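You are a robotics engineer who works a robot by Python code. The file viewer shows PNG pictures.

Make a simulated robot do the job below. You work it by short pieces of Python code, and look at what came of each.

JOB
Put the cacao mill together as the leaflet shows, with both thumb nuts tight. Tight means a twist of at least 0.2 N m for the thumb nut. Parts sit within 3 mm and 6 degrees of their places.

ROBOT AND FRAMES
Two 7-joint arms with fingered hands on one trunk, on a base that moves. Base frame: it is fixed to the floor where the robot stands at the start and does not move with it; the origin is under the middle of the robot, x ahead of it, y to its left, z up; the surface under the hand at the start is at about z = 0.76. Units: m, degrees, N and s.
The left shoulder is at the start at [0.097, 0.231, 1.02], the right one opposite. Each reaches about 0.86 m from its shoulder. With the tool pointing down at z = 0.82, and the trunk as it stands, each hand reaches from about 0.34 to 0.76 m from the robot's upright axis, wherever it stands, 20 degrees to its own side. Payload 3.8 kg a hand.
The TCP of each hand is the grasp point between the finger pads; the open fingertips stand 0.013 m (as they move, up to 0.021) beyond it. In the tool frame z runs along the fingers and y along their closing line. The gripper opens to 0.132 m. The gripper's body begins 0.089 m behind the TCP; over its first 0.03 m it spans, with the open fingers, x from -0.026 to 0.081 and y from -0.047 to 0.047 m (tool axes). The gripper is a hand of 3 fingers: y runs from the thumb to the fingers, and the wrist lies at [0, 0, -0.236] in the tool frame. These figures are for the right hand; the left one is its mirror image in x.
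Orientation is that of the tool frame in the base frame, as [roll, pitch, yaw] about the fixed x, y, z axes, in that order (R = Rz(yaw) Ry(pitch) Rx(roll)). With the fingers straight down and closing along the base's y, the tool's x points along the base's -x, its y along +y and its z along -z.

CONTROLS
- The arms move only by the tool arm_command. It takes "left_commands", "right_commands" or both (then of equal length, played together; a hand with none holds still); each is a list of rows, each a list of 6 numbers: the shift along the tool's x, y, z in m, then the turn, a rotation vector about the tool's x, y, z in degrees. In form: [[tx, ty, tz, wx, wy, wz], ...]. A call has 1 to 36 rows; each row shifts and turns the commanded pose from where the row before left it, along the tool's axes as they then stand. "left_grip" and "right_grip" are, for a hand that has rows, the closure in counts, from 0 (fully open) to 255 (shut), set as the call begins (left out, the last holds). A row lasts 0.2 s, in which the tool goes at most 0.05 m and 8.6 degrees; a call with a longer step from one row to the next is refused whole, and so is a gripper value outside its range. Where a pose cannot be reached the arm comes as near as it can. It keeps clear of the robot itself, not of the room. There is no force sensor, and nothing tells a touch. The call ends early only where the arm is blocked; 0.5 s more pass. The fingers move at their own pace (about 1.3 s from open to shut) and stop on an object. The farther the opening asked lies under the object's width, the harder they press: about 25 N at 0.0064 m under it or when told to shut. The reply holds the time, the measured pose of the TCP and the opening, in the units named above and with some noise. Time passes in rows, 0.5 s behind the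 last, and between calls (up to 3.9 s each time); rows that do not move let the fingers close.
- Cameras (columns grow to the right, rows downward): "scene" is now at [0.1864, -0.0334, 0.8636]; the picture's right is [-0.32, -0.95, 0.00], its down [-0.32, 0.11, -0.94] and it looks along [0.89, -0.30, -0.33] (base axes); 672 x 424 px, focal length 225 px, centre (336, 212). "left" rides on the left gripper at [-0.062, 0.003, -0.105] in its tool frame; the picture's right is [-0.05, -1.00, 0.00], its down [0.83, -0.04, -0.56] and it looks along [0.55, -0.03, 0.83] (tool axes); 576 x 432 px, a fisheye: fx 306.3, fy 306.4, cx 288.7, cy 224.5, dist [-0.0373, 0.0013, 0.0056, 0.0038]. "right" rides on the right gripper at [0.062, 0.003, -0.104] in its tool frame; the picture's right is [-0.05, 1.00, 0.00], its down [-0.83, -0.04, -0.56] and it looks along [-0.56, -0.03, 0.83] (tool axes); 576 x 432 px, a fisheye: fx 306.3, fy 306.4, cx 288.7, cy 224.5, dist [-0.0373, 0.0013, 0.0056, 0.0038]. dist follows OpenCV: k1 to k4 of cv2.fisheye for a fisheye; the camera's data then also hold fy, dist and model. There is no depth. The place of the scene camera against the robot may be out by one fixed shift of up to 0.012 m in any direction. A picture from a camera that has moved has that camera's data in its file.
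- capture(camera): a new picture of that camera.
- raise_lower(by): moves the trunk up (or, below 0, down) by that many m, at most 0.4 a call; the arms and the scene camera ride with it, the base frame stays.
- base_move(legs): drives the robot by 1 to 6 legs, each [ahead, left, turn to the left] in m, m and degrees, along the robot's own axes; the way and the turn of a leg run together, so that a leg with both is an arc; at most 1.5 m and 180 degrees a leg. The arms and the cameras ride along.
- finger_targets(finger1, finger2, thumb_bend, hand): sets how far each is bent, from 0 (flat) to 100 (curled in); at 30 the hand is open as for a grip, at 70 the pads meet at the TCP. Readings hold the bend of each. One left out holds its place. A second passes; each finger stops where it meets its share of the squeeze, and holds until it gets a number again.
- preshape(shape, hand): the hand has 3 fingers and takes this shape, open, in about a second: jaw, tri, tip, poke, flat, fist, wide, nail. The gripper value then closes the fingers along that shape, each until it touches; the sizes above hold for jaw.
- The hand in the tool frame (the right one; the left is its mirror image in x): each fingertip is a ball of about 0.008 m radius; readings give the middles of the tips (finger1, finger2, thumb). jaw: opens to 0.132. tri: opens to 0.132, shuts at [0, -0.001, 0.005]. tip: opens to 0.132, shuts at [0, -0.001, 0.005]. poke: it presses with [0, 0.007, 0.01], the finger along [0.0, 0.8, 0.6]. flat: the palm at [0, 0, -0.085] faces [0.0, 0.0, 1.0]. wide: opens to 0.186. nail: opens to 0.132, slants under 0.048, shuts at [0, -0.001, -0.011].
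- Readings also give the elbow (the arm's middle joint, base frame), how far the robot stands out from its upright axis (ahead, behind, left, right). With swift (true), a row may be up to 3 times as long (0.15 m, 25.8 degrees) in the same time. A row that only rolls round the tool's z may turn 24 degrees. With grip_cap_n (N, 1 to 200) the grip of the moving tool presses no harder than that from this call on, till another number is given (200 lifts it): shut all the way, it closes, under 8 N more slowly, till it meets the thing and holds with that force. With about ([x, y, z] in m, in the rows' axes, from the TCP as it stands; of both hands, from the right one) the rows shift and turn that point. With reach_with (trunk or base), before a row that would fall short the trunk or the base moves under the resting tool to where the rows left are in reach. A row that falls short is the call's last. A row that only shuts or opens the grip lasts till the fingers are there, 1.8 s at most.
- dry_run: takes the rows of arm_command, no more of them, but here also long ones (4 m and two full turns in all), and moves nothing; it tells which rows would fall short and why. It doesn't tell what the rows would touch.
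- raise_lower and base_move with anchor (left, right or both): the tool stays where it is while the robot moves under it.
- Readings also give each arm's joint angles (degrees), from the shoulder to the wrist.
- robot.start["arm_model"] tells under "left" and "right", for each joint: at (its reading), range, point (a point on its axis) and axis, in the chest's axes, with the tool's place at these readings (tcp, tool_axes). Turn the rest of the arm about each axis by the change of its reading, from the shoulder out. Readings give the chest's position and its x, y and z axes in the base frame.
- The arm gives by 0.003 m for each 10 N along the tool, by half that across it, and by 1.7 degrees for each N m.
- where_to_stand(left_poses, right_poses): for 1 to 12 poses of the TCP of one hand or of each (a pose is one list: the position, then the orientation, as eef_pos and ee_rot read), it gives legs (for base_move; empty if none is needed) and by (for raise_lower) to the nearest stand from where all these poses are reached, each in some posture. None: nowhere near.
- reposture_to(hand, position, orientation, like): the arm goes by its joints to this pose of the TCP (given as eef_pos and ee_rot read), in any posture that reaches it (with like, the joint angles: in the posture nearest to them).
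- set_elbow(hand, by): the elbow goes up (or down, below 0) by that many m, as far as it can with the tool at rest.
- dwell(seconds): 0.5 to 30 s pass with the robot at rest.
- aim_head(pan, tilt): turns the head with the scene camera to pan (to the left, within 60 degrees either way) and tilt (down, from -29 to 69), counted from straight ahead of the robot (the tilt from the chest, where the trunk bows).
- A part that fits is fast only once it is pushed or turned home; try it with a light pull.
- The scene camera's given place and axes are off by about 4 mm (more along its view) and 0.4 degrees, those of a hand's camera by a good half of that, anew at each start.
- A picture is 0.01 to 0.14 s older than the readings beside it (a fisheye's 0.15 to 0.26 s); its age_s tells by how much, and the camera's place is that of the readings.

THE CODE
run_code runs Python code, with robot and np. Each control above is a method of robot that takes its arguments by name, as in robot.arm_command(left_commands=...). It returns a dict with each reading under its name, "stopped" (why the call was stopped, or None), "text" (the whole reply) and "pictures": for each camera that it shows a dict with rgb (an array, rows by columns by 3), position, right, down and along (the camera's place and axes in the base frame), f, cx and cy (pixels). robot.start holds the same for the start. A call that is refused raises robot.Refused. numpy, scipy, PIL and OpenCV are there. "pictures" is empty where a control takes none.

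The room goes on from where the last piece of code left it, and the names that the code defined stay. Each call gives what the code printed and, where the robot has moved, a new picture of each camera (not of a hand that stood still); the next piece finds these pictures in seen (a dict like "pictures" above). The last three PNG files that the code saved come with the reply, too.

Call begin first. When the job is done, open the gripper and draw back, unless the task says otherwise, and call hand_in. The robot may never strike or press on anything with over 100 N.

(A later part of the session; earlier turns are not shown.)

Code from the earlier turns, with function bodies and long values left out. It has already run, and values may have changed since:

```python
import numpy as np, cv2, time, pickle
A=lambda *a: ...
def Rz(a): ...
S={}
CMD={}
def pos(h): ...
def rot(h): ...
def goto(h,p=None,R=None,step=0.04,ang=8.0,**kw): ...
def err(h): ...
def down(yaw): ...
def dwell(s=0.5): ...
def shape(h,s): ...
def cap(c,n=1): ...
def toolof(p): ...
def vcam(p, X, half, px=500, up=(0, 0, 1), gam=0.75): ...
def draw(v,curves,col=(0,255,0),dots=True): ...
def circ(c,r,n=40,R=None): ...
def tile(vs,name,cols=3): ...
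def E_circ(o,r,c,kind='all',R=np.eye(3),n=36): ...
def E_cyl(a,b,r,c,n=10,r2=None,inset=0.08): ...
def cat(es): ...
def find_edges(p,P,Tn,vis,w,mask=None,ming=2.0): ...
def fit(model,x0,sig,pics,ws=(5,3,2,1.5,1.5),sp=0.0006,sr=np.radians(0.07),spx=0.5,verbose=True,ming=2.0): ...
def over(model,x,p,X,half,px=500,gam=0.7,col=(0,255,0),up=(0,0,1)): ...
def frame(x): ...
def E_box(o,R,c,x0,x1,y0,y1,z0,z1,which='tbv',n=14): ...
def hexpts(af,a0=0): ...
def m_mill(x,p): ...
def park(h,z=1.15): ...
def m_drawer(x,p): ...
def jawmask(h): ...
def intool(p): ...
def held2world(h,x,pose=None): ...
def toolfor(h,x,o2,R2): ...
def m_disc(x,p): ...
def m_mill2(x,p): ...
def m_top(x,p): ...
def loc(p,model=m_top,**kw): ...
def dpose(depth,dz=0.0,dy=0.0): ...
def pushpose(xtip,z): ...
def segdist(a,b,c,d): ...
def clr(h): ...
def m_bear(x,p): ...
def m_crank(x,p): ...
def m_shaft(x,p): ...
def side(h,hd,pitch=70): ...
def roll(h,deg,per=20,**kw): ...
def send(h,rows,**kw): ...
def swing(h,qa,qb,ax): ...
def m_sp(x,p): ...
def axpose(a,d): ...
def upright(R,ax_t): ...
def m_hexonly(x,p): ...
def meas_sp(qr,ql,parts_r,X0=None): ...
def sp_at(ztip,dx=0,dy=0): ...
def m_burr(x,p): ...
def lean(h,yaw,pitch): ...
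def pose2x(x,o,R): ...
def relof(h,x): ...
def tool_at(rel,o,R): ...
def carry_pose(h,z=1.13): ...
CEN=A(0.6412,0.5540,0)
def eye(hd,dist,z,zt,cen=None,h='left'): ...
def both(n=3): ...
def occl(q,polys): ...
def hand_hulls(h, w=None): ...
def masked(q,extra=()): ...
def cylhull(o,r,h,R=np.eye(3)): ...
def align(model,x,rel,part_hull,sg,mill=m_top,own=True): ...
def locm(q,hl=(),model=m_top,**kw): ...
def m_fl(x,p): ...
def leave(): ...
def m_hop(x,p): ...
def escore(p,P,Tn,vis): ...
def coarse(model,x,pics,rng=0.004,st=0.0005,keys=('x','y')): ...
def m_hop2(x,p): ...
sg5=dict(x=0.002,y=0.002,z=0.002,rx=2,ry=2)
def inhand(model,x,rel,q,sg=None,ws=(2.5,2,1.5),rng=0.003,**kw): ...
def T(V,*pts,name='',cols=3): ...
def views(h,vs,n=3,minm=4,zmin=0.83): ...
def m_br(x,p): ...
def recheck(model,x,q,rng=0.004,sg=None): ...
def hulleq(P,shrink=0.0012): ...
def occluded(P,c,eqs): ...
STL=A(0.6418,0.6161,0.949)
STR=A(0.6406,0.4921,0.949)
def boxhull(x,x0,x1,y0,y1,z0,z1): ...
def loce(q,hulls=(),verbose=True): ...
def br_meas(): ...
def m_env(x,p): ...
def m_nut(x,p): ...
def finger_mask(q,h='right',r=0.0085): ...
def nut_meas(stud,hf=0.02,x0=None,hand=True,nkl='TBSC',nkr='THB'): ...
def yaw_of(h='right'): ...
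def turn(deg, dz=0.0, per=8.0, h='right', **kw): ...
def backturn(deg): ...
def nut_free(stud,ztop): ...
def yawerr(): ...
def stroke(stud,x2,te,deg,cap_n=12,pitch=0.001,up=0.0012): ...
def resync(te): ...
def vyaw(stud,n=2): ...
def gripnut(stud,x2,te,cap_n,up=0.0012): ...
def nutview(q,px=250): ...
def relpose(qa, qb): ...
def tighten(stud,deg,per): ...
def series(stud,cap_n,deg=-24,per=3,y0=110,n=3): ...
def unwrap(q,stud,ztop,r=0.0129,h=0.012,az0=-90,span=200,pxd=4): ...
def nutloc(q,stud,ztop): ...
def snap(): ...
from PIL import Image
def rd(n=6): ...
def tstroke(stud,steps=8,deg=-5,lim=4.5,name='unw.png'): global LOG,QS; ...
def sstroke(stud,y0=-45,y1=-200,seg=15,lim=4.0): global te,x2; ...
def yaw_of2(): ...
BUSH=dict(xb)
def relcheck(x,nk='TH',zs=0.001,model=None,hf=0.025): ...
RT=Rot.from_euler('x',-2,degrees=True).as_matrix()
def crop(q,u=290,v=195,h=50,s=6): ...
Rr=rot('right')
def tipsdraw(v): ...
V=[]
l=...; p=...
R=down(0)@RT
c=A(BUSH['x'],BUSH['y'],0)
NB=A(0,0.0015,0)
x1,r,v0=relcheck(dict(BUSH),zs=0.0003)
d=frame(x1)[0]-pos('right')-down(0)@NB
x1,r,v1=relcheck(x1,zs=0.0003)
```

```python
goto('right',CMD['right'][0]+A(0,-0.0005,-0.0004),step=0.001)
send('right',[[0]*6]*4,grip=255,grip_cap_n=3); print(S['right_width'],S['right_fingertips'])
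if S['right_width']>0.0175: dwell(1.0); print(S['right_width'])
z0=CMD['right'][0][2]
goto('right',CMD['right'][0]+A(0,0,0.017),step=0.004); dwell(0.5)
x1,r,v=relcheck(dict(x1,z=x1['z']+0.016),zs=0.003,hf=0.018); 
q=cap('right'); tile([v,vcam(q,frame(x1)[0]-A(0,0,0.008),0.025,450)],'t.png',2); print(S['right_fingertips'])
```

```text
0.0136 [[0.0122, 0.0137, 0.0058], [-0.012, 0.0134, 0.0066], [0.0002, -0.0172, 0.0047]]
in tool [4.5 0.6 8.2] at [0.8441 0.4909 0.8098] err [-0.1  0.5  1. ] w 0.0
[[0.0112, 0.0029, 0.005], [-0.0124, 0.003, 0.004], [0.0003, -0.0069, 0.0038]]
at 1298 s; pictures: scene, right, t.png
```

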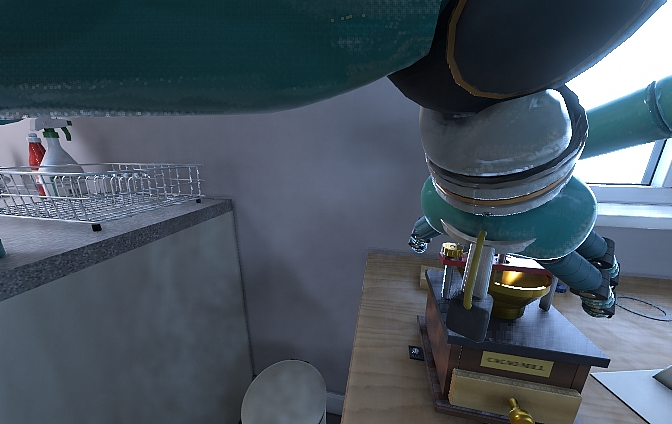

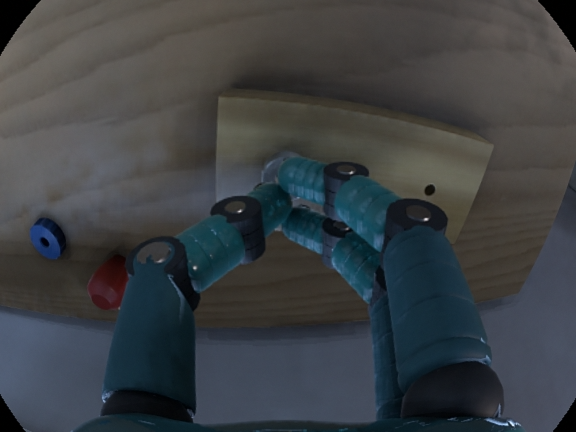

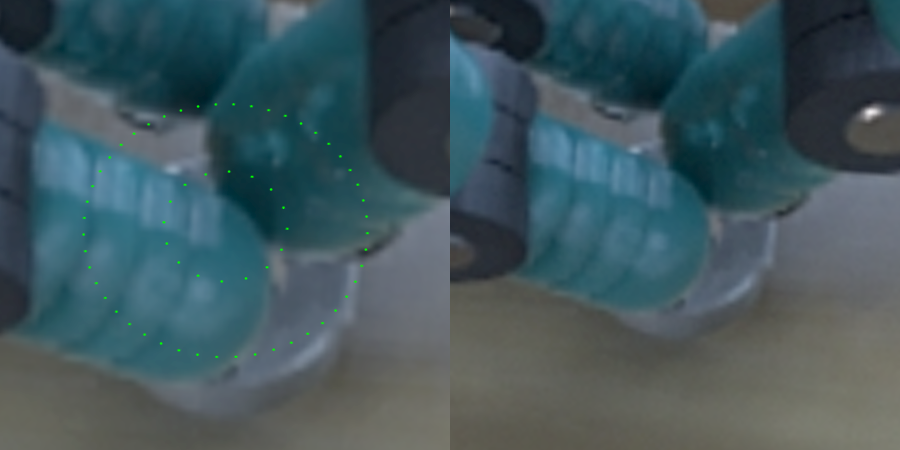

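```python
goto('right',CMD['right'][0]+A(0,0,0.006),step=0.003)
send('right',[[0]*6]*3,grip=196,grip_cap_n=12); dwell(0.5)
x1,r,v=relcheck(dict(BUSH),zs=0.003,hf=0.018); tile([v],'t.png',1)
```

```text
in tool [ 1.1  0.6 26.6] at [0.8467 0.4908 0.7966] err [0.  0.1 1.2] w 0.0304
at 1301 s; pictures: scene, right, t.png
```

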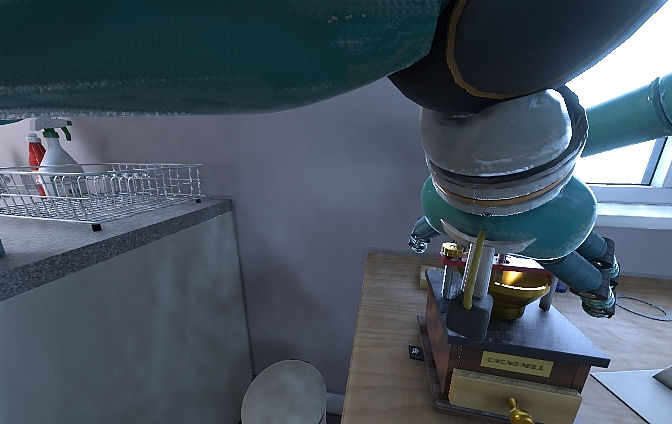

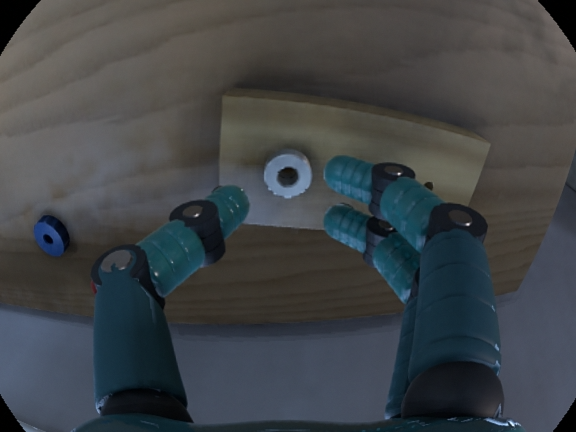

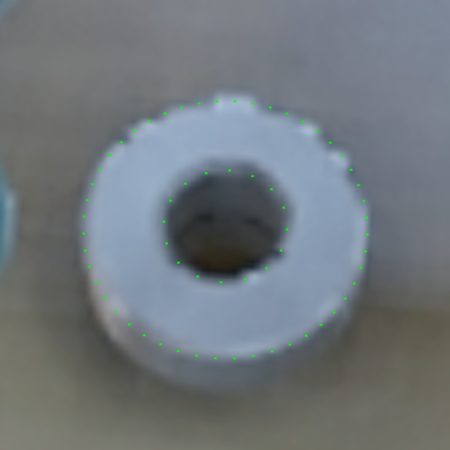

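```python
goto('right',CMD['right'][0]+A(0,0,0.01),step=0.01); shape('right','nail'); send('right',[[0]*6]*4,grip=192,grip_cap_n=12)
goto('right',A(CMD['right'][0][0],CMD['right'][0][1],0.792),step=0.006); dwell(0.5)
def relcheck(x,nk='TH',zs=0.001,model=None,hf=0.025):
    model=model or m_nut
    q=masked(cap('right',2)); q['nk']=nk
    if S['right_shape']!='nail': finger_mask(q)
    else:
        im=q['rgb'].astype(int); t=((im[...,2]-im[...,0])>0.35*im[...,2])&((im[...,1]-im[...,0])>0.25*im[...,1]); q['mask']=(255*(cv2.dilate(t.astype(np.uint8),np.ones((5,5),np.uint8))==0)).astype(np.uint8)
    x1=coarse(model,x,[q],0.003,0.0005)
    x1,qs=fit(model,x1,dict(x=0.003,y=0.003,z=zs),[q],ws=(2,1.5),sp=0,sr=0,verbose=False)
    pt,Rt=toolof(q); o,Ro=frame(x1); r=Rt.T@(o-pt); print('in tool',np.round(r*1000,1),'at',o,'err',np.round(err('right')[0],1),'w',S['right_width'])
    return x1,(r,Rt.T@Ro),over(model,x1,q,o,hf,450)
x1,r,v0=relcheck(dict(BUSH),zs=0.0003)
d=frame(x1)[0]-pos('right')-down(0)@NB; d[2]=0; print(d)
goto('right',CMD['right'][0]+d+A(0,0,-0.002),step=0.002)
for i in range(7):
    goto('right',CMD['right'][0]+A(0,0,-0.001),step=0.001); e=err('right')[0]; print(pos('right')[2],np.round(e,1))
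    if e[2]>1.3: break
x1,r,v1=relcheck(x1,zs=0.0003); tile([v0,v1],'t.png',2); print(clr('right'),S['right_fingertips'])
```

```text
in tool [ 0.6  2.  -1. ] at [0.8473 0.4905 0.7946] err [-0.4 -0.2  1.1] w 0.0336
[-0.0011 -0.0002  0.    ]
0.7908 [ 0.7 -0.1  1.8]
in tool [-1.   2.4 -3.9] at [0.8489 0.4909 0.7946] err [ 0.7 -0.1  1.8] w 0.0336
[np.float64(0.12), np.float64(0.094), np.float64(0.242)] [[0.0117, 0.0253, -0.0106], [-0.012, 0.023, -0.0111], [0.0, -0.0259, -0.0113]]
at 1309 s; pictures: scene, right, t.png
```

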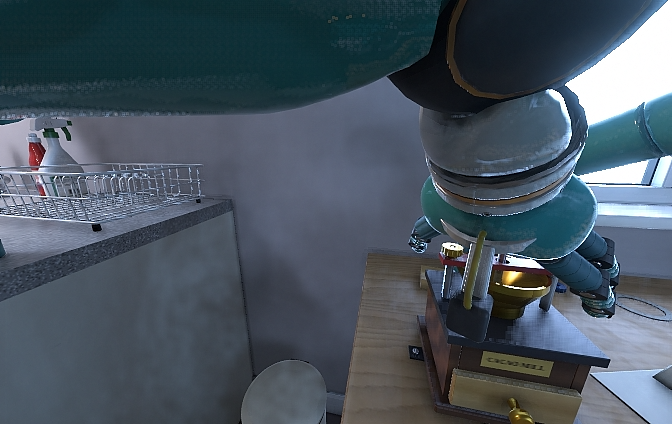

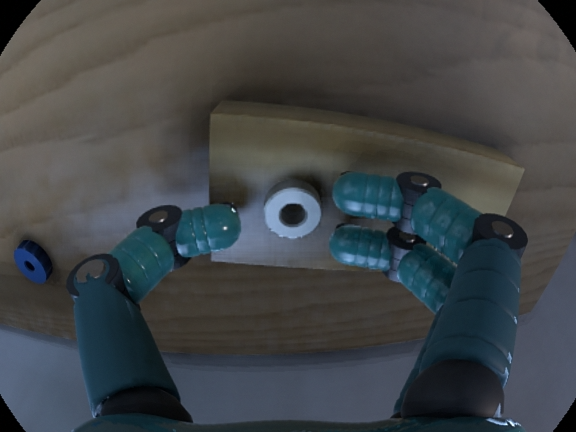

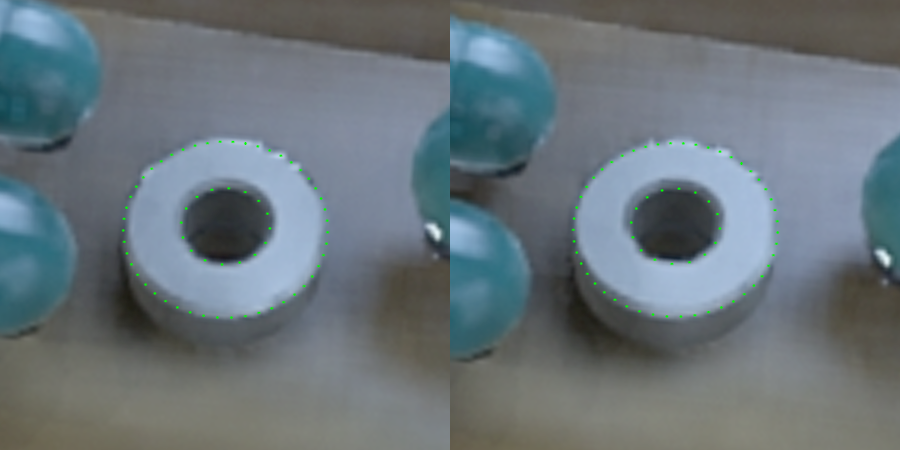

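```python
goto('right',CMD['right'][0]+A(0.0007,0.0006,-0.002),step=0.001); print(pos('right')[2],np.round(err('right')[0],1))
for i in range(4):
    goto('right',CMD['right'][0]+A(0,0,-0.001),step=0.001); e=err('right')[0]; print(pos('right')[2],np.round(e,1))
x1,r,v1=relcheck(x1,zs=0.0003); tile([v1],'t.png',2); print(clr('right'),S['right_fingertips'])
```

```text
0.7872 [-0.3  0.   0.2]
0.7859 [-0.3 -0.8 -0.1]
0.7842 [ 0.9  1.3 -0.8]
0.7839 [-0.5 -0.2 -0.1]
0.7838 [-1.9  0.1  0.8]
in tool [ 1.1  1.1 -9.9] at [0.8462 0.4908 0.7944] err [-1.9  0.1  0.8] w 0.0338
[np.float64(0.116), np.float64(0.089), np.float64(0.241)] [[0.0117, 0.0253, -0.0106], [-0.012, 0.023, -0.0111], [0.0004, -0.0262, -0.0122]]
at 1312 s; pictures: scene, right, t.png
```

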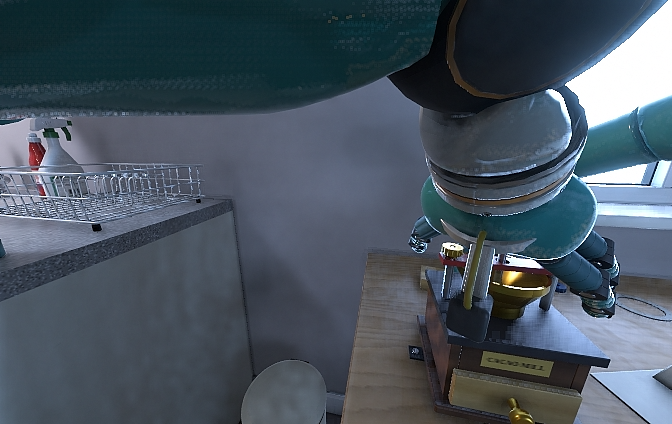

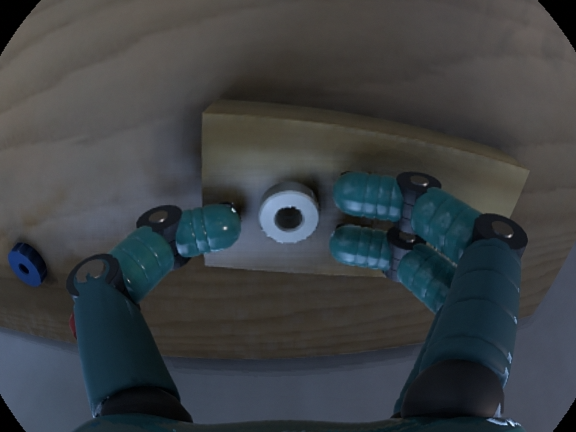

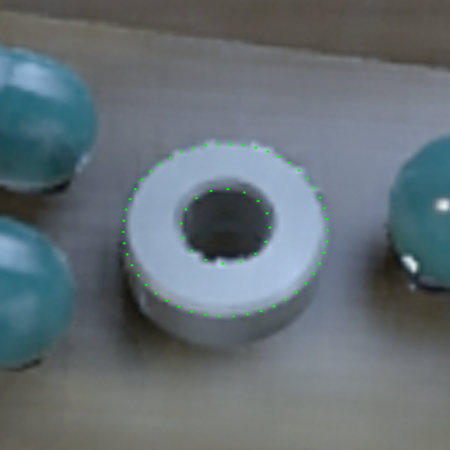

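```python
goto('right',CMD['right'][0]+A(-0.0003,0,-0.0005),step=0.001)
send('right',[[0]*6]*4,grip=255,grip_cap_n=10); print(S['right_width'],S['right_fingertips'],pos('right'))
V=[]; x1,r,v=relcheck(x1,zs=0.001,hf=0.02); V.append(v)
for i in range(5):
    goto('right',CMD['right'][0]+A(0,0,0.0035),step=0.0018)
    if S['right_width']<0.008: print('lost'); break
    x1,r,v=relcheck(dict(x1,z=x1['z']+0.003),zs=0.002,hf=0.02); V.append(v); print(S['right_fingertips'])
tile(V,'t.png',3)
```

```text
0.0133 [[0.012, 0.0132, -0.0111], [-0.0123, 0.0137, -0.0101], [-0.0004, -0.0166, -0.0133]] [0.8477 0.4892 0.7827]
in tool [  0.4   0.5 -12.3] at [0.8478 0.4902 0.7955] err [-0.4 -0.5  0.2] w 0.0133
in tool [  0.6   0.4 -12.7] at [0.8467 0.4899 0.7977] err [-0.5  0.8 -1.6] w 0.0133
[[0.012, 0.0132, -0.0111], [-0.0123, 0.0137, -0.0101], [-0.0004, -0.0166, -0.0133]]
in tool [  0.7   0.4 -13.1] at [0.8467 0.4912 0.8025] err [-0.6  1.5 -0.7] w 0.0133
[[0.012, 0.0132, -0.0111], [-0.0123, 0.0141, -0.0112], [-0.0004, -0.0166, -0.0133]]
in tool [  0.4   0.5 -12.4] at [0.8471 0.4897 0.8068] err [-0.6  0.6  1.4] w 0.0133
[[0.012, 0.0132, -0.0111], [-0.0123, 0.0141, -0.0112], [-0.0004, -0.0166, -0.0133]]
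in tool [  0.7   0.3 -13.1] at [0.8466 0.4899 0.8101] err [-0.8  1.1  0.1] w 0.0133
[[0.012, 0.0132, -0.0111], [-0.0123, 0.0141, -0.0112], [-0.0004, -0.0166, -0.0133]]
in tool [  0.9   0.4 -13.3] at [0.8475 0.491  0.8133] err [ 1.   1.5 -0.6] w 0.0133
[[0.012, 0.0132, -0.0111], [-0.0123, 0.0141, -0.0112], [-0.0004, -0.0166, -0.0133]]
at 1318 s; pictures: scene, right, t.png
```

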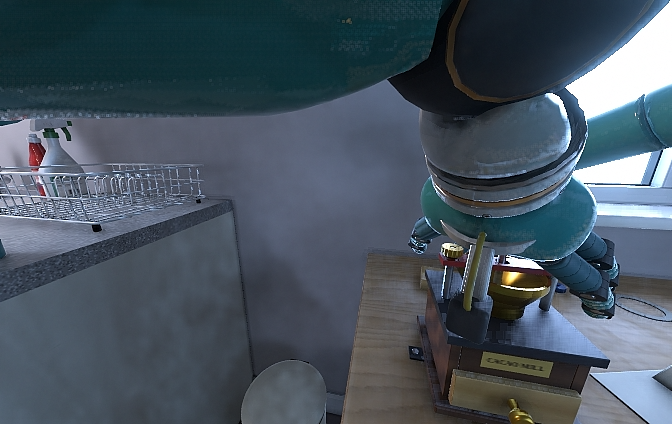

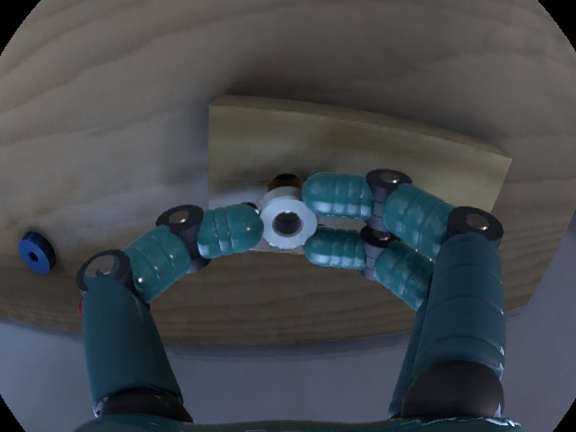

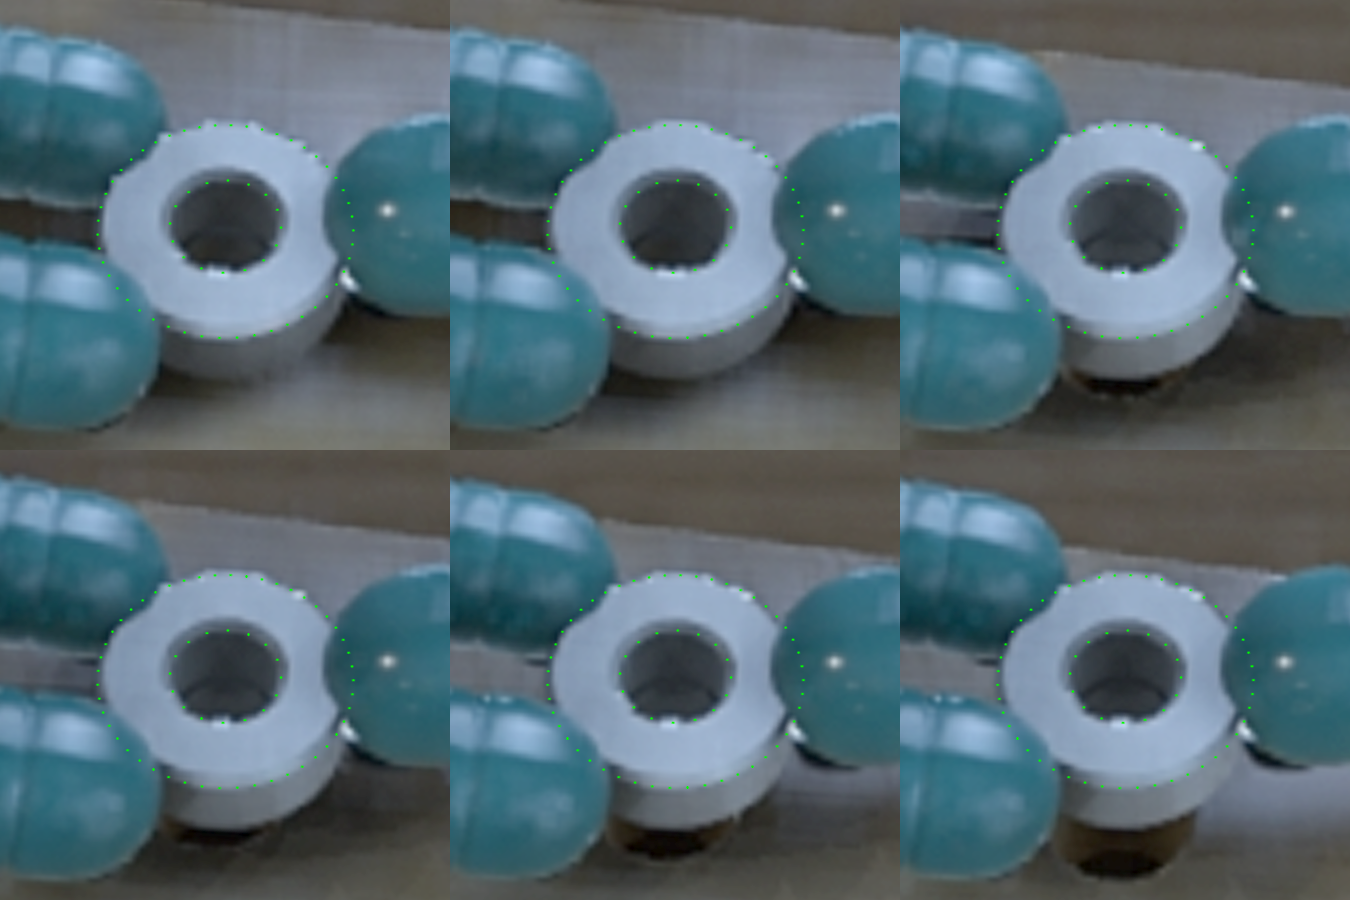

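```python
qa=cap('right',3); w0=S['right_width']; dwell(20); qb=cap('right',3); print(w0,S['right_width'],S['right_fingertips'])
a_,b_=crop(qa,288,218).astype(float),crop(qb,288,218).astype(float); b_*=a_.mean()/b_.mean()
Image.fromarray(np.hstack([a_*1.4,b_*1.4,128+4*(b_-a_)]).clip(0,255).astype(np.uint8)).save('t.png')
x1,r,v2=relcheck(x1,zs=0.002)
```

```text
0.0133 0.0131 [[0.012, 0.0132, -0.0111], [-0.0117, 0.0131, -0.0093], [0.0006, -0.0181, -0.0121]]
in tool [ -0.5  -0.1 -11.5] at [0.8488 0.4904 0.8113] err [ 1.   1.3 -0.8] w 0.0131
at 1338 s; pictures: scene, t.png
```

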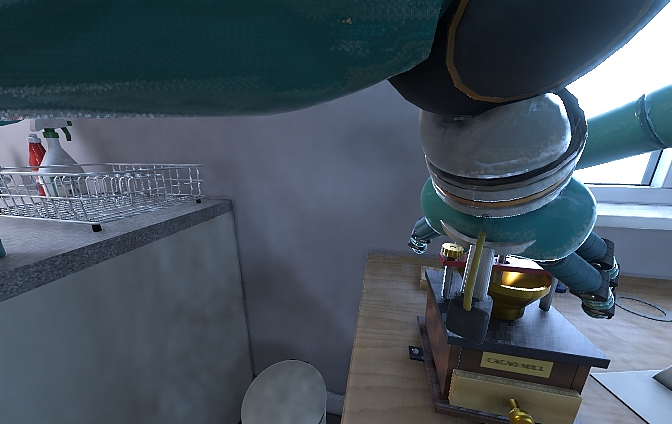

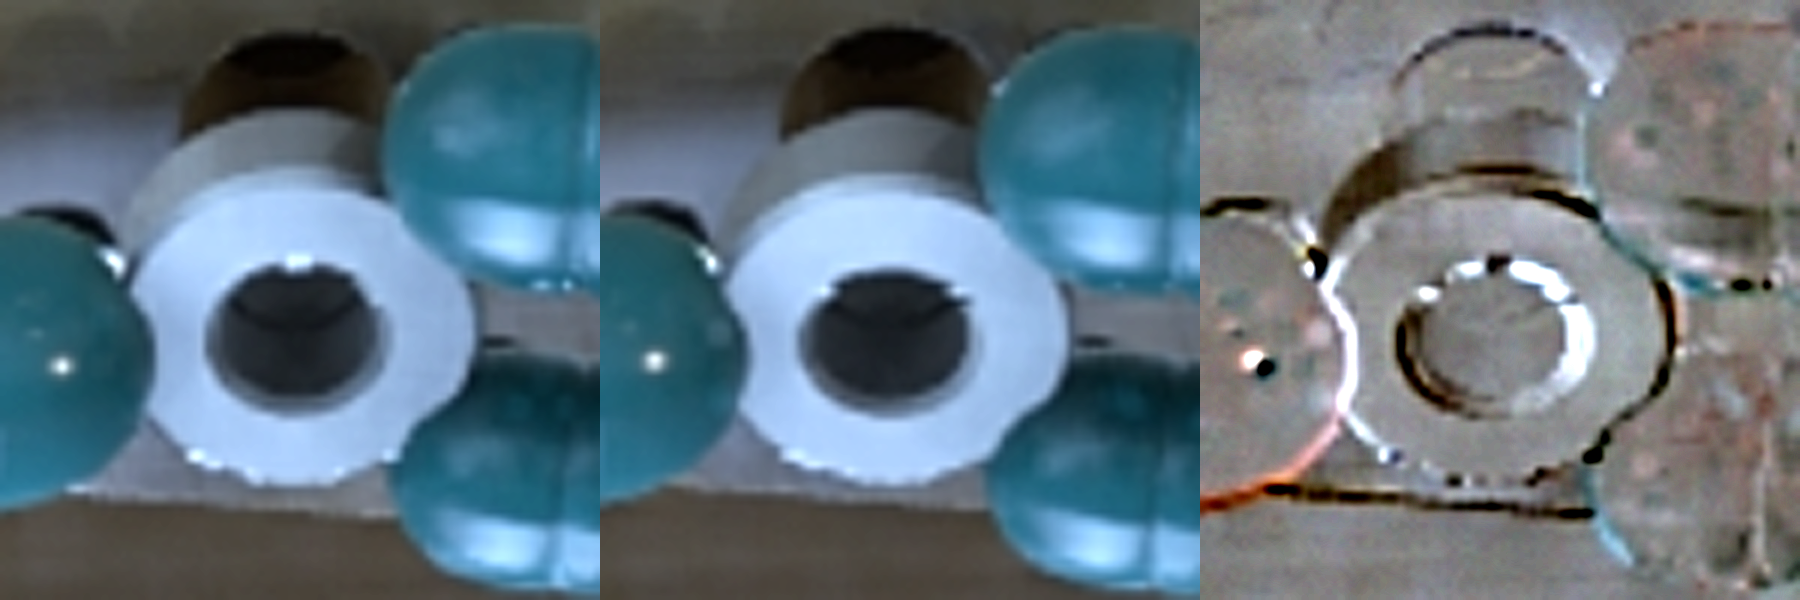

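```python
print(CMD['right'][0])
goto('right',CMD['right'][0]+A(0,0.028,0),step=0.01)
goto('right',CMD['right'][0]+A(0,0,-0.008),step=0.003); print(pos('right')[2],np.round(err('right')[0],1))
V=[]
for i in range(4):
    goto('right',CMD['right'][0]+A(0,0,-0.0015),step=0.0015)
    pt,Rt=pos('right'),rot('right'); x1,r,v=relcheck(pose2x(BUSH,pt+Rt@r[0],np.eye(3)),zs=0.002,hf=0.02); V.append(v); print(pos('right')[2],S['right_fingertips'])
    if err('right')[0][2]>2.2: break
tile(V,'t.png',4)
```

```text
[0.8481 0.4897 0.8   ]
0.7935 [-0.2  0.6  1.5]
in tool [ -0.2  -0.1 -11.9] at [0.8481 0.5172 0.8026] err [-0.9 -0.7 -0.2] w 0.0131
0.7903 [[0.012, 0.0132, -0.0111], [-0.0117, 0.0131, -0.0093], [0.0006, -0.0181, -0.0121]]
in tool [ -0.1   0.1 -12.2] at [0.8476 0.5171 0.8025] err [-0.8 -0.6  0.8] w 0.0132
0.7898 [[0.012, 0.0132, -0.0111], [-0.0131, 0.0126, -0.0111], [0.0006, -0.0181, -0.0121]]
in tool [ -0.2   0.2 -12.7] at [0.849  0.5173 0.8021] err [ 0.4 -0.3  1.1] w 0.0135
0.7886 [[0.0121, 0.0131, -0.012], [-0.0131, 0.0126, -0.0111], [-0.0009, -0.0166, -0.0123]]
in tool [ -0.1  -0.  -13.5] at [0.8488 0.5172 0.8026] err [ 0.5 -0.2  2.2] w 0.0134
0.7882 [[0.0117, 0.0132, -0.0106], [-0.0131, 0.0126, -0.0111], [0.0001, -0.0167, -0.0128]]
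at 1342 s; pictures: scene, right, t.png
```

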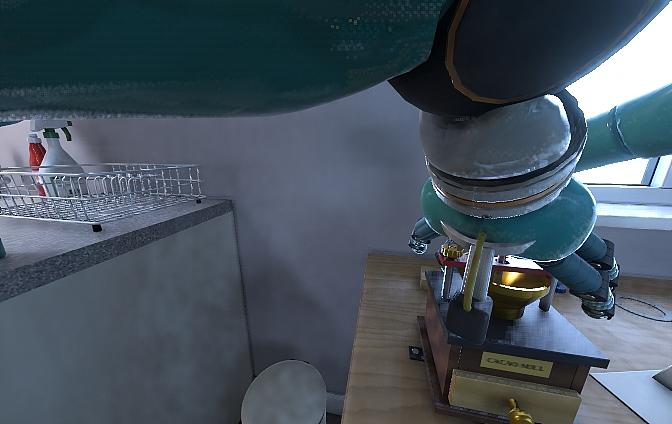

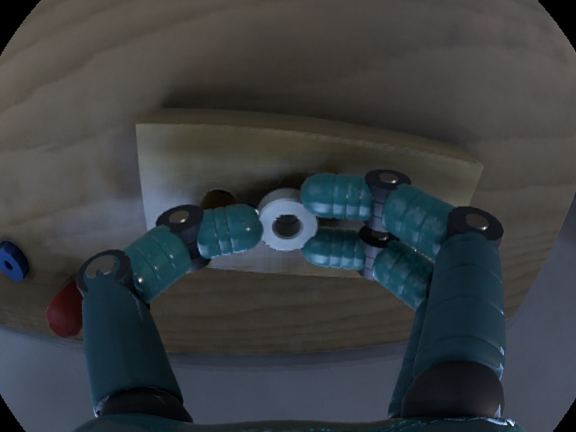

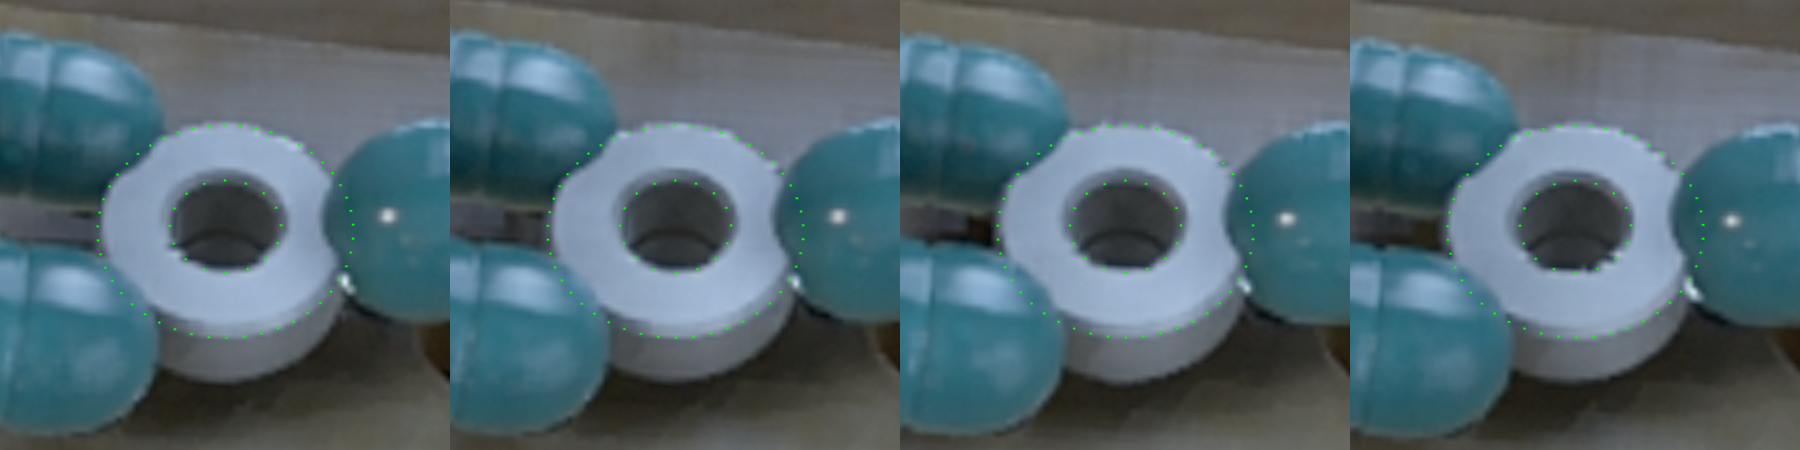

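```python
goto('right',CMD['right'][0]+A(0,0,0.002),step=0.001)
send('right',[[0]*6]*3,grip=222,grip_cap_n=3); send('right',[[0]*6]*3,grip=192,grip_cap_n=5)
goto('right',CMD['right'][0]+A(0,0,0.05),step=0.01); shape('right','jaw'); send('right',[[0]*6]*4,grip=192,grip_cap_n=12)
goto('right',A(x1['x'],x1['y'],0.82)-down(0)@NB,step=0.01); dwell(0.5)
BUSH.update(h=0.0155,rc=0.0075)
x1,r,v0=relcheck(dict(x1,z=0.8024),zs=0.0005)
d=frame(x1)[0]-pos('right')-down(0)@NB; d[2]=0
goto('right',A(*(CMD['right'][0]+d)[:2],0.8035),step=0.004); dwell(0.5)
x1,r,v1=relcheck(x1,zs=0.0005); tile([v0,v1],'t.png',2)
```

```text
in tool [ 0.8 -0.2 17.7] at [0.8477 0.5168 0.8023] err [-0.1  0.6 -0.2] w 0.0309
in tool [0.7 1.2 0.2] at [0.8469 0.5168 0.8021] err [ 0.1  0.9 -1.4] w 0.0309
at 1354 s; pictures: scene, right, t.png
```

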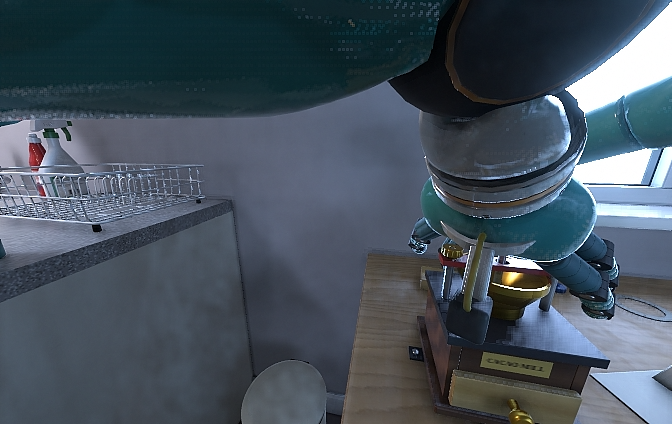

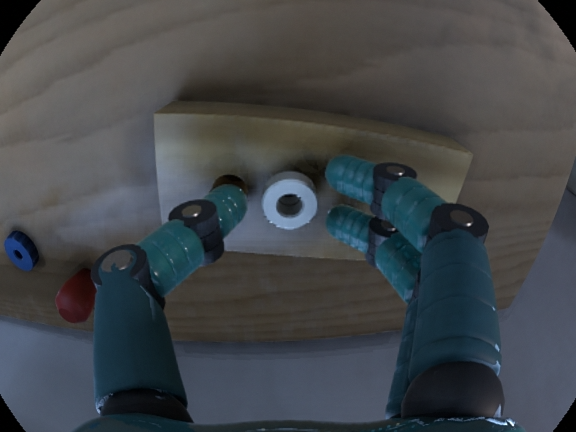

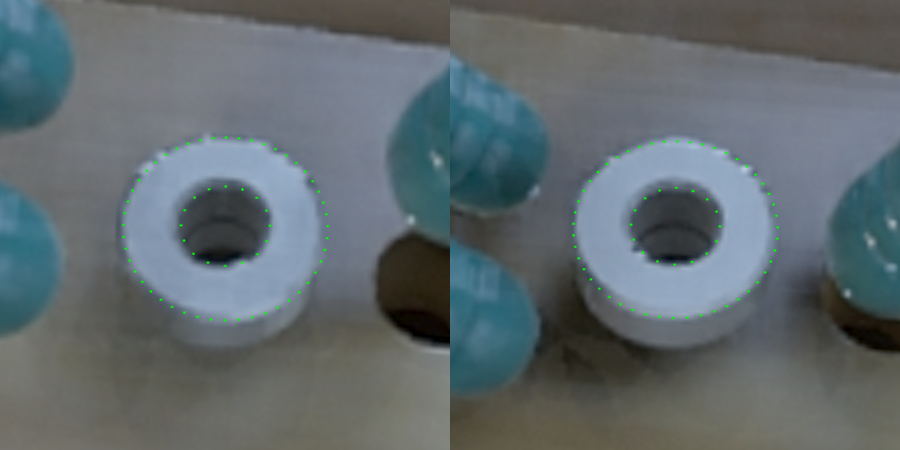

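```python
goto('right',CMD['right'][0]+A(-0.0004,0,0.0008),step=0.001)
send('right',[[0]*6]*4,grip=255,grip_cap_n=5); send('right',[[0]*6]*2,grip=255,grip_cap_n=10); print(S['right_width'],S['right_fingertips'])
goto('right',CMD['right'][0]+A(0,0,0.015),step=0.005); dwell(0.5)
x1,r,v0=relcheck(dict(x1,z=x1['z']+0.015),zs=0.002); rel=r
assert S['right_width']>0.012 and r[0][2]<0.004
goto('right',A(0.84,0.52,1.04),step=0.03)
R=Rz(-30)@CMD['right'][1]
goto('right',A(CEN[0],CEN[1],1.04)-R@rel[0],R,step=0.03); goto('right',A(CEN[0],CEN[1],1.004)-R@rel[0],step=0.015); dwell(0.5)
SPT=A(CEN[0],CEN[1],0.978)
def held(M,stud,hf=0.025,nkl='TBSC',nkr='THB',model=None,tilt=2,extra={}):
    model=model or m_nut
    qr,ql=both(); pc,Rc=CMD['right']
    hl=[cylhull(pc+Rc@rel[0],M['r']+0.001,M['h'])]+EXTRA; a=loce(ql,hl,False); b=loce(qr,hl,False)
    pt,Rt=toolof(b); x0=pose2x(M,pt+Rt@rel[0],Rt@rel[1])
    a['nk']=nkl; b['nk']=nkr; finger_mask(a); finger_mask(b)
    x2=coarse(model,x0,[a,b],0.002,0.0005,('x','y','z'))
    x2,_=fit(model,x2,dict(sg5,rx=tilt,ry=tilt,**extra),[a,b],ws=(2,1.5),sp=0.0003,sr=0.0003,verbose=bool(extra)); o,R=frame(x2)
    print('top',np.round((o-stud)*1000,2),'axis',np.round(np.degrees(R[:2,2]),1),'bottom',np.round((o-R[:,2]*x2['h']-stud)*1000,2),'tool err',np.round((pt-pc)*1000,1),'rel',np.round(Rt.T@(o-pt)*1000,1),'w',S['right_width'])
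    V=[draw(over(model,x2,q,o-A(0,0,0.012),hf,450,gam=0.75),[circ(stud,0.0028,12)],(255,0,0)) for q in(b,a)]
    return x2,a,b,(Rt.T@(o-pt),Rt.T@R),V
EXTRA=[cylhull(A(s[0],s[1],0.951),0.0135,0.015) for s in(STL,STR)]
x2,a,b,rel2,V=held(BUSH,SPT,extra=dict(h=0.001,rc=0.0005)); tile(V,'t.png',2)
```

```text
0.0117 [[0.0122, 0.0151, 0.0062], [-0.0119, 0.0148, 0.005], [-0.0001, -0.015, 0.0039]]
in tool [0.3 2.3 1.4] at [0.8472 0.5167 0.8171] err [ 0.4  0.2 -0.8] w 0.0118
Traceback (most recent call last):
  File "code172", line 5, in <module>
    assert S['right_width']>0.012 and r[0][2]<0.004
           ^^^^^^^^^^^^^^^^^^^^^^^^^^^^^^^^^^^^^^^^
AssertionError
at 1358 s; pictures: scene, right
```

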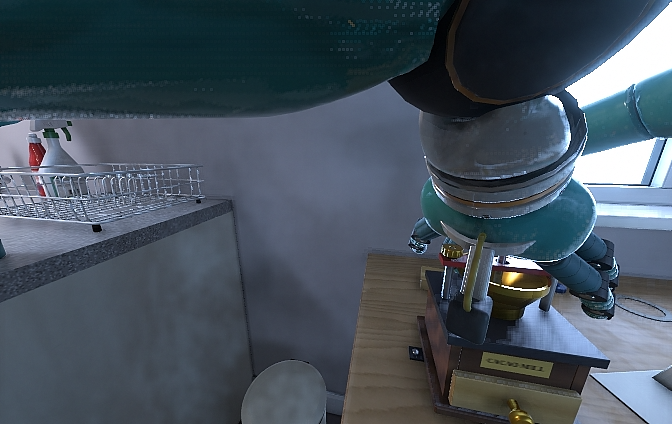

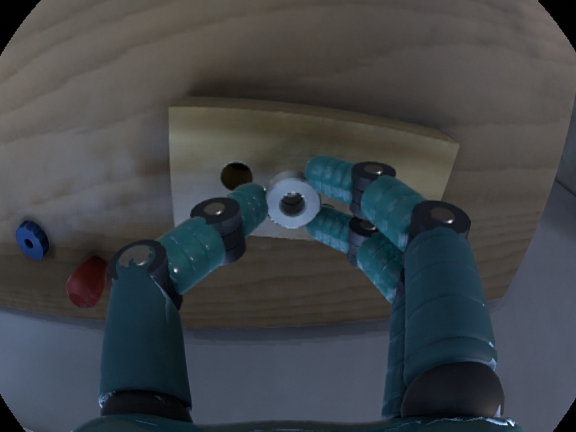

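```python
x1,r,v0=relcheck(x1,zs=0.002); rel=r
assert S['right_width']>0.0108 and r[0][2]<0.003
goto('right',A(0.84,0.52,1.04),step=0.03)
R=Rz(-30)@CMD['right'][1]
goto('right',A(CEN[0],CEN[1],1.04)-R@rel[0],R,step=0.03); goto('right',A(CEN[0],CEN[1],1.004)-R@rel[0],step=0.015); dwell(0.5)
SPT=A(CEN[0],CEN[1],0.978)
def held(M,stud,hf=0.025,nkl='TBSC',nkr='THB',model=None,tilt=2,extra={}):
    model=model or m_nut
    qr,ql=both(); pc,Rc=CMD['right']
    hl=[cylhull(pc+Rc@rel[0],M['r']+0.001,M['h'])]+EXTRA; a=loce(ql,hl,False); b=loce(qr,hl,False)
    pt,Rt=toolof(b); x0=pose2x(M,pt+Rt@rel[0],Rt@rel[1])
    a['nk']=nkl; b['nk']=nkr; finger_mask(a); finger_mask(b)
    x2=coarse(model,x0,[a,b],0.002,0.0005,('x','y','z'))
    x2,_=fit(model,x2,dict(sg5,rx=tilt,ry=tilt,**extra),[a,b],ws=(2,1.5),sp=0.0003,sr=0.0003,verbose=bool(extra)); o,R=frame(x2)
    print('top',np.round((o-stud)*1000,2),'axis',np.round(np.degrees(R[:2,2]),1),'bottom',np.round((o-R[:,2]*x2['h']-stud)*1000,2),'tool err',np.round((pt-pc)*1000,1),'rel',np.round(Rt.T@(o-pt)*1000,1),'w',S['right_width'])
    V=[draw(over(model,x2,q,o-A(0,0,0.012),hf,450,gam=0.75),[circ(stud,0.0028,12)],(255,0,0)) for q in(b,a)]
    return x2,a,b,(Rt.T@(o-pt),Rt.T@R),V
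EXTRA=[cylhull(A(s[0],s[1],0.951),0.0135,0.015) for s in(STL,STR)]
x2,a,b,rel2,V=held(BUSH,SPT,extra=dict(h=0.001,rc=0.0005)); tile(V,'t.png',2)
```

```text
in tool [-0.7  2.2  2.1] at [0.8482 0.5167 0.8163] err [ 0.4  0.2 -0.8] w 0.0118
x=0.6420(0.0003) y=0.5545(0.0003) z=1.0051(0.0003) rx=-1.6748(0.6080) ry=1.7376(0.4209) h=0.0155(0.0001) rc=0.0071(0.0001)
  views: ['50/0.19', '47/0.37'] dpos mm [0.3 0.3]
top [ 0.76  0.53 27.08] axis [2.3 0.6] bottom [ 0.13  0.37 11.63] tool err [ 0.6 -0.2  0.6] rel [-0.4  2.9  1.7] w 0.0136
at 1364 s; pictures: scene, right, t.png
```

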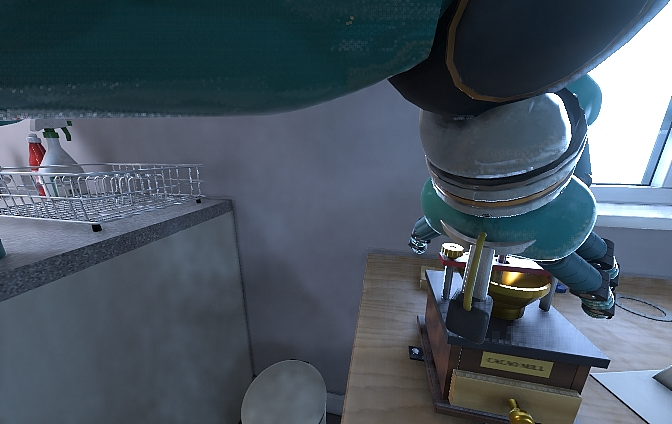

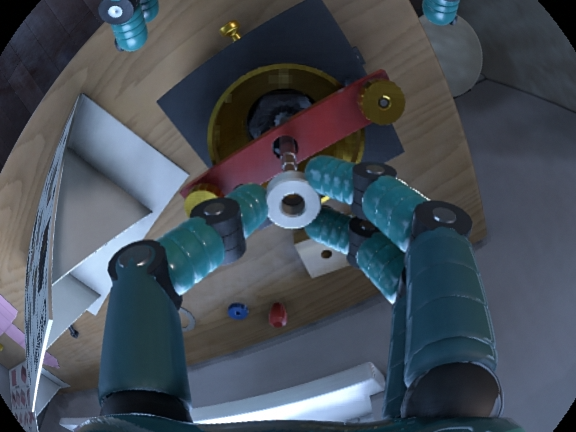

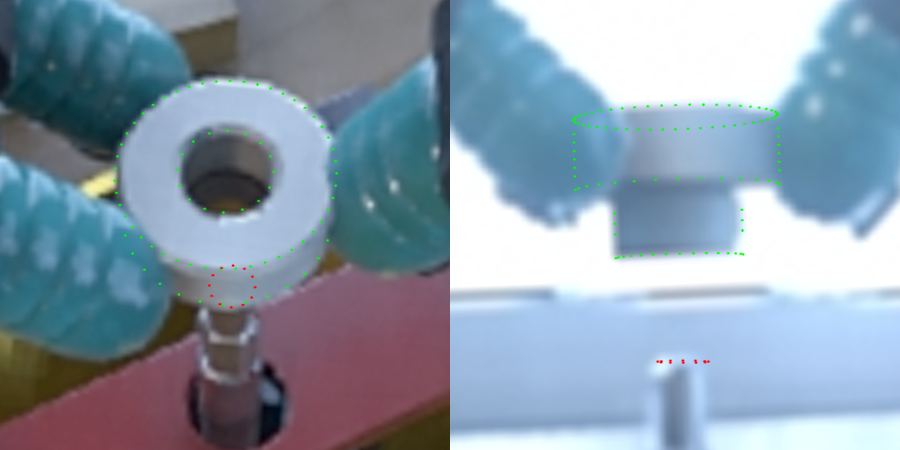

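```python
rel=(rel2[0],rel[1]); BUSH.update(h=0.0155,rc=0.007)
goto('right',CMD['right'][0]+A(-0.0004,0,-0.019),step=0.004); dwell(0.5)
x2,a,b,rel2,V0=held(BUSH,SPT,nkr='TB')
o=frame(x2)[0]; d=np.clip((SPT+A(0,0.0003,0)-o)[:2],-0.0015,0.0015)*0.8
goto('right',CMD['right'][0]+A(d[0],d[1],-0.011),step=0.002); dwell(0.5)
x2,a,b,rel2,V=held(BUSH,SPT,nkr='TB'); tile(V0+V,'t.png',2)
```

```text
top [0.21 0.2  6.98] axis [ 0.3 -0.3] bottom [ 0.12  0.27 -8.52] tool err [ 0.6 -0.4 -0.6] rel [-0.4  2.8  1.5] w 0.0136
top [-1.05 -0.57 -3.9 ] axis [ 2.3 -1.5] bottom [ -1.67  -0.17 -19.38] tool err [-0.3 -1.  -0.4] rel [-0.4  2.4  1.6] w 0.0136
at 1369 s; pictures: scene, right, t.png
```

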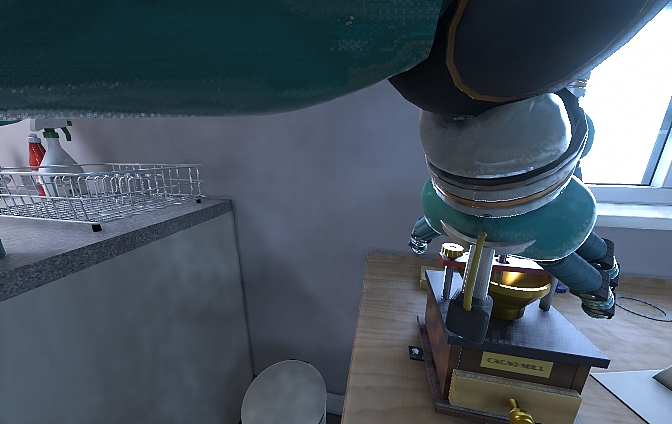

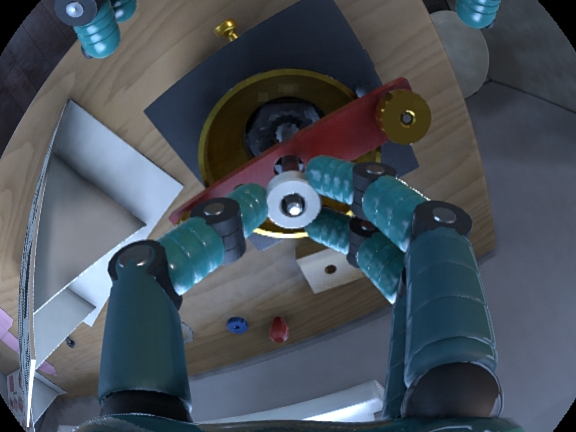

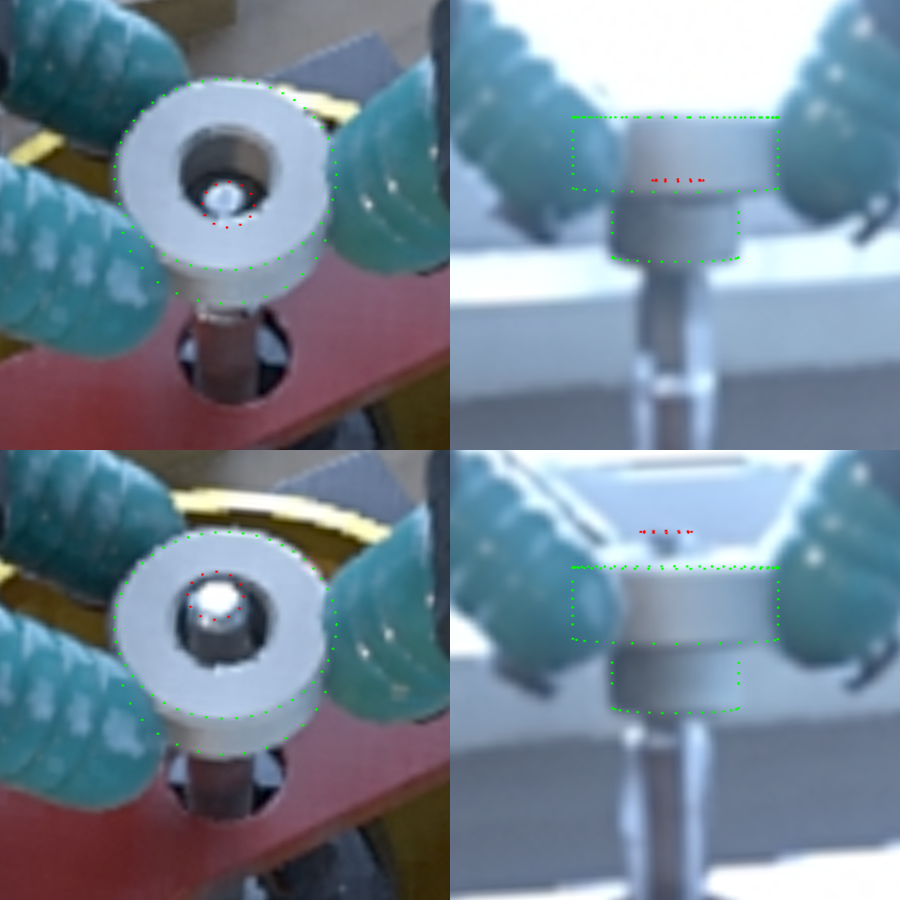

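```python
def nudge(o,tgt,dz,step=0.002,k=0.8,mx=0.0015):
    d=np.clip((tgt-o)[:2],-mx,mx)*k
    goto('right',CMD['right'][0]+A(d[0],d[1],0),step=0.001)
    if dz: goto('right',CMD['right'][0]+A(0,0,dz),step=step)
    dwell(0.5)
nudge(frame(x2)[0],SPT,-0.009)
x2,a,b,rel2,V0=held(BUSH,SPT,nkr='TB')
nudge(frame(x2)[0],SPT,(0.9354+0.0155+0.002)-x2['z'])
x2,a,b,rel2,V=held(BUSH,SPT,nkr='TB'); tile(V0+V,'t.png',2)
```

```text
top [ -1.01   0.32 -12.05] axis [-0.3 -1.7] bottom [ -0.93   0.76 -27.54] tool err [-0.6 -0.6  0.1] rel [0.  2.2 1.3] w 0.0136
top [ -0.04   0.56 -25.04] axis [-1.3  1.3] bottom [  0.3    0.21 -40.53] tool err [-0.1 -1.  -0.6] rel [0.8 2.8 0.5] w 0.0135
at 1375 s; pictures: scene, right, t.png
```

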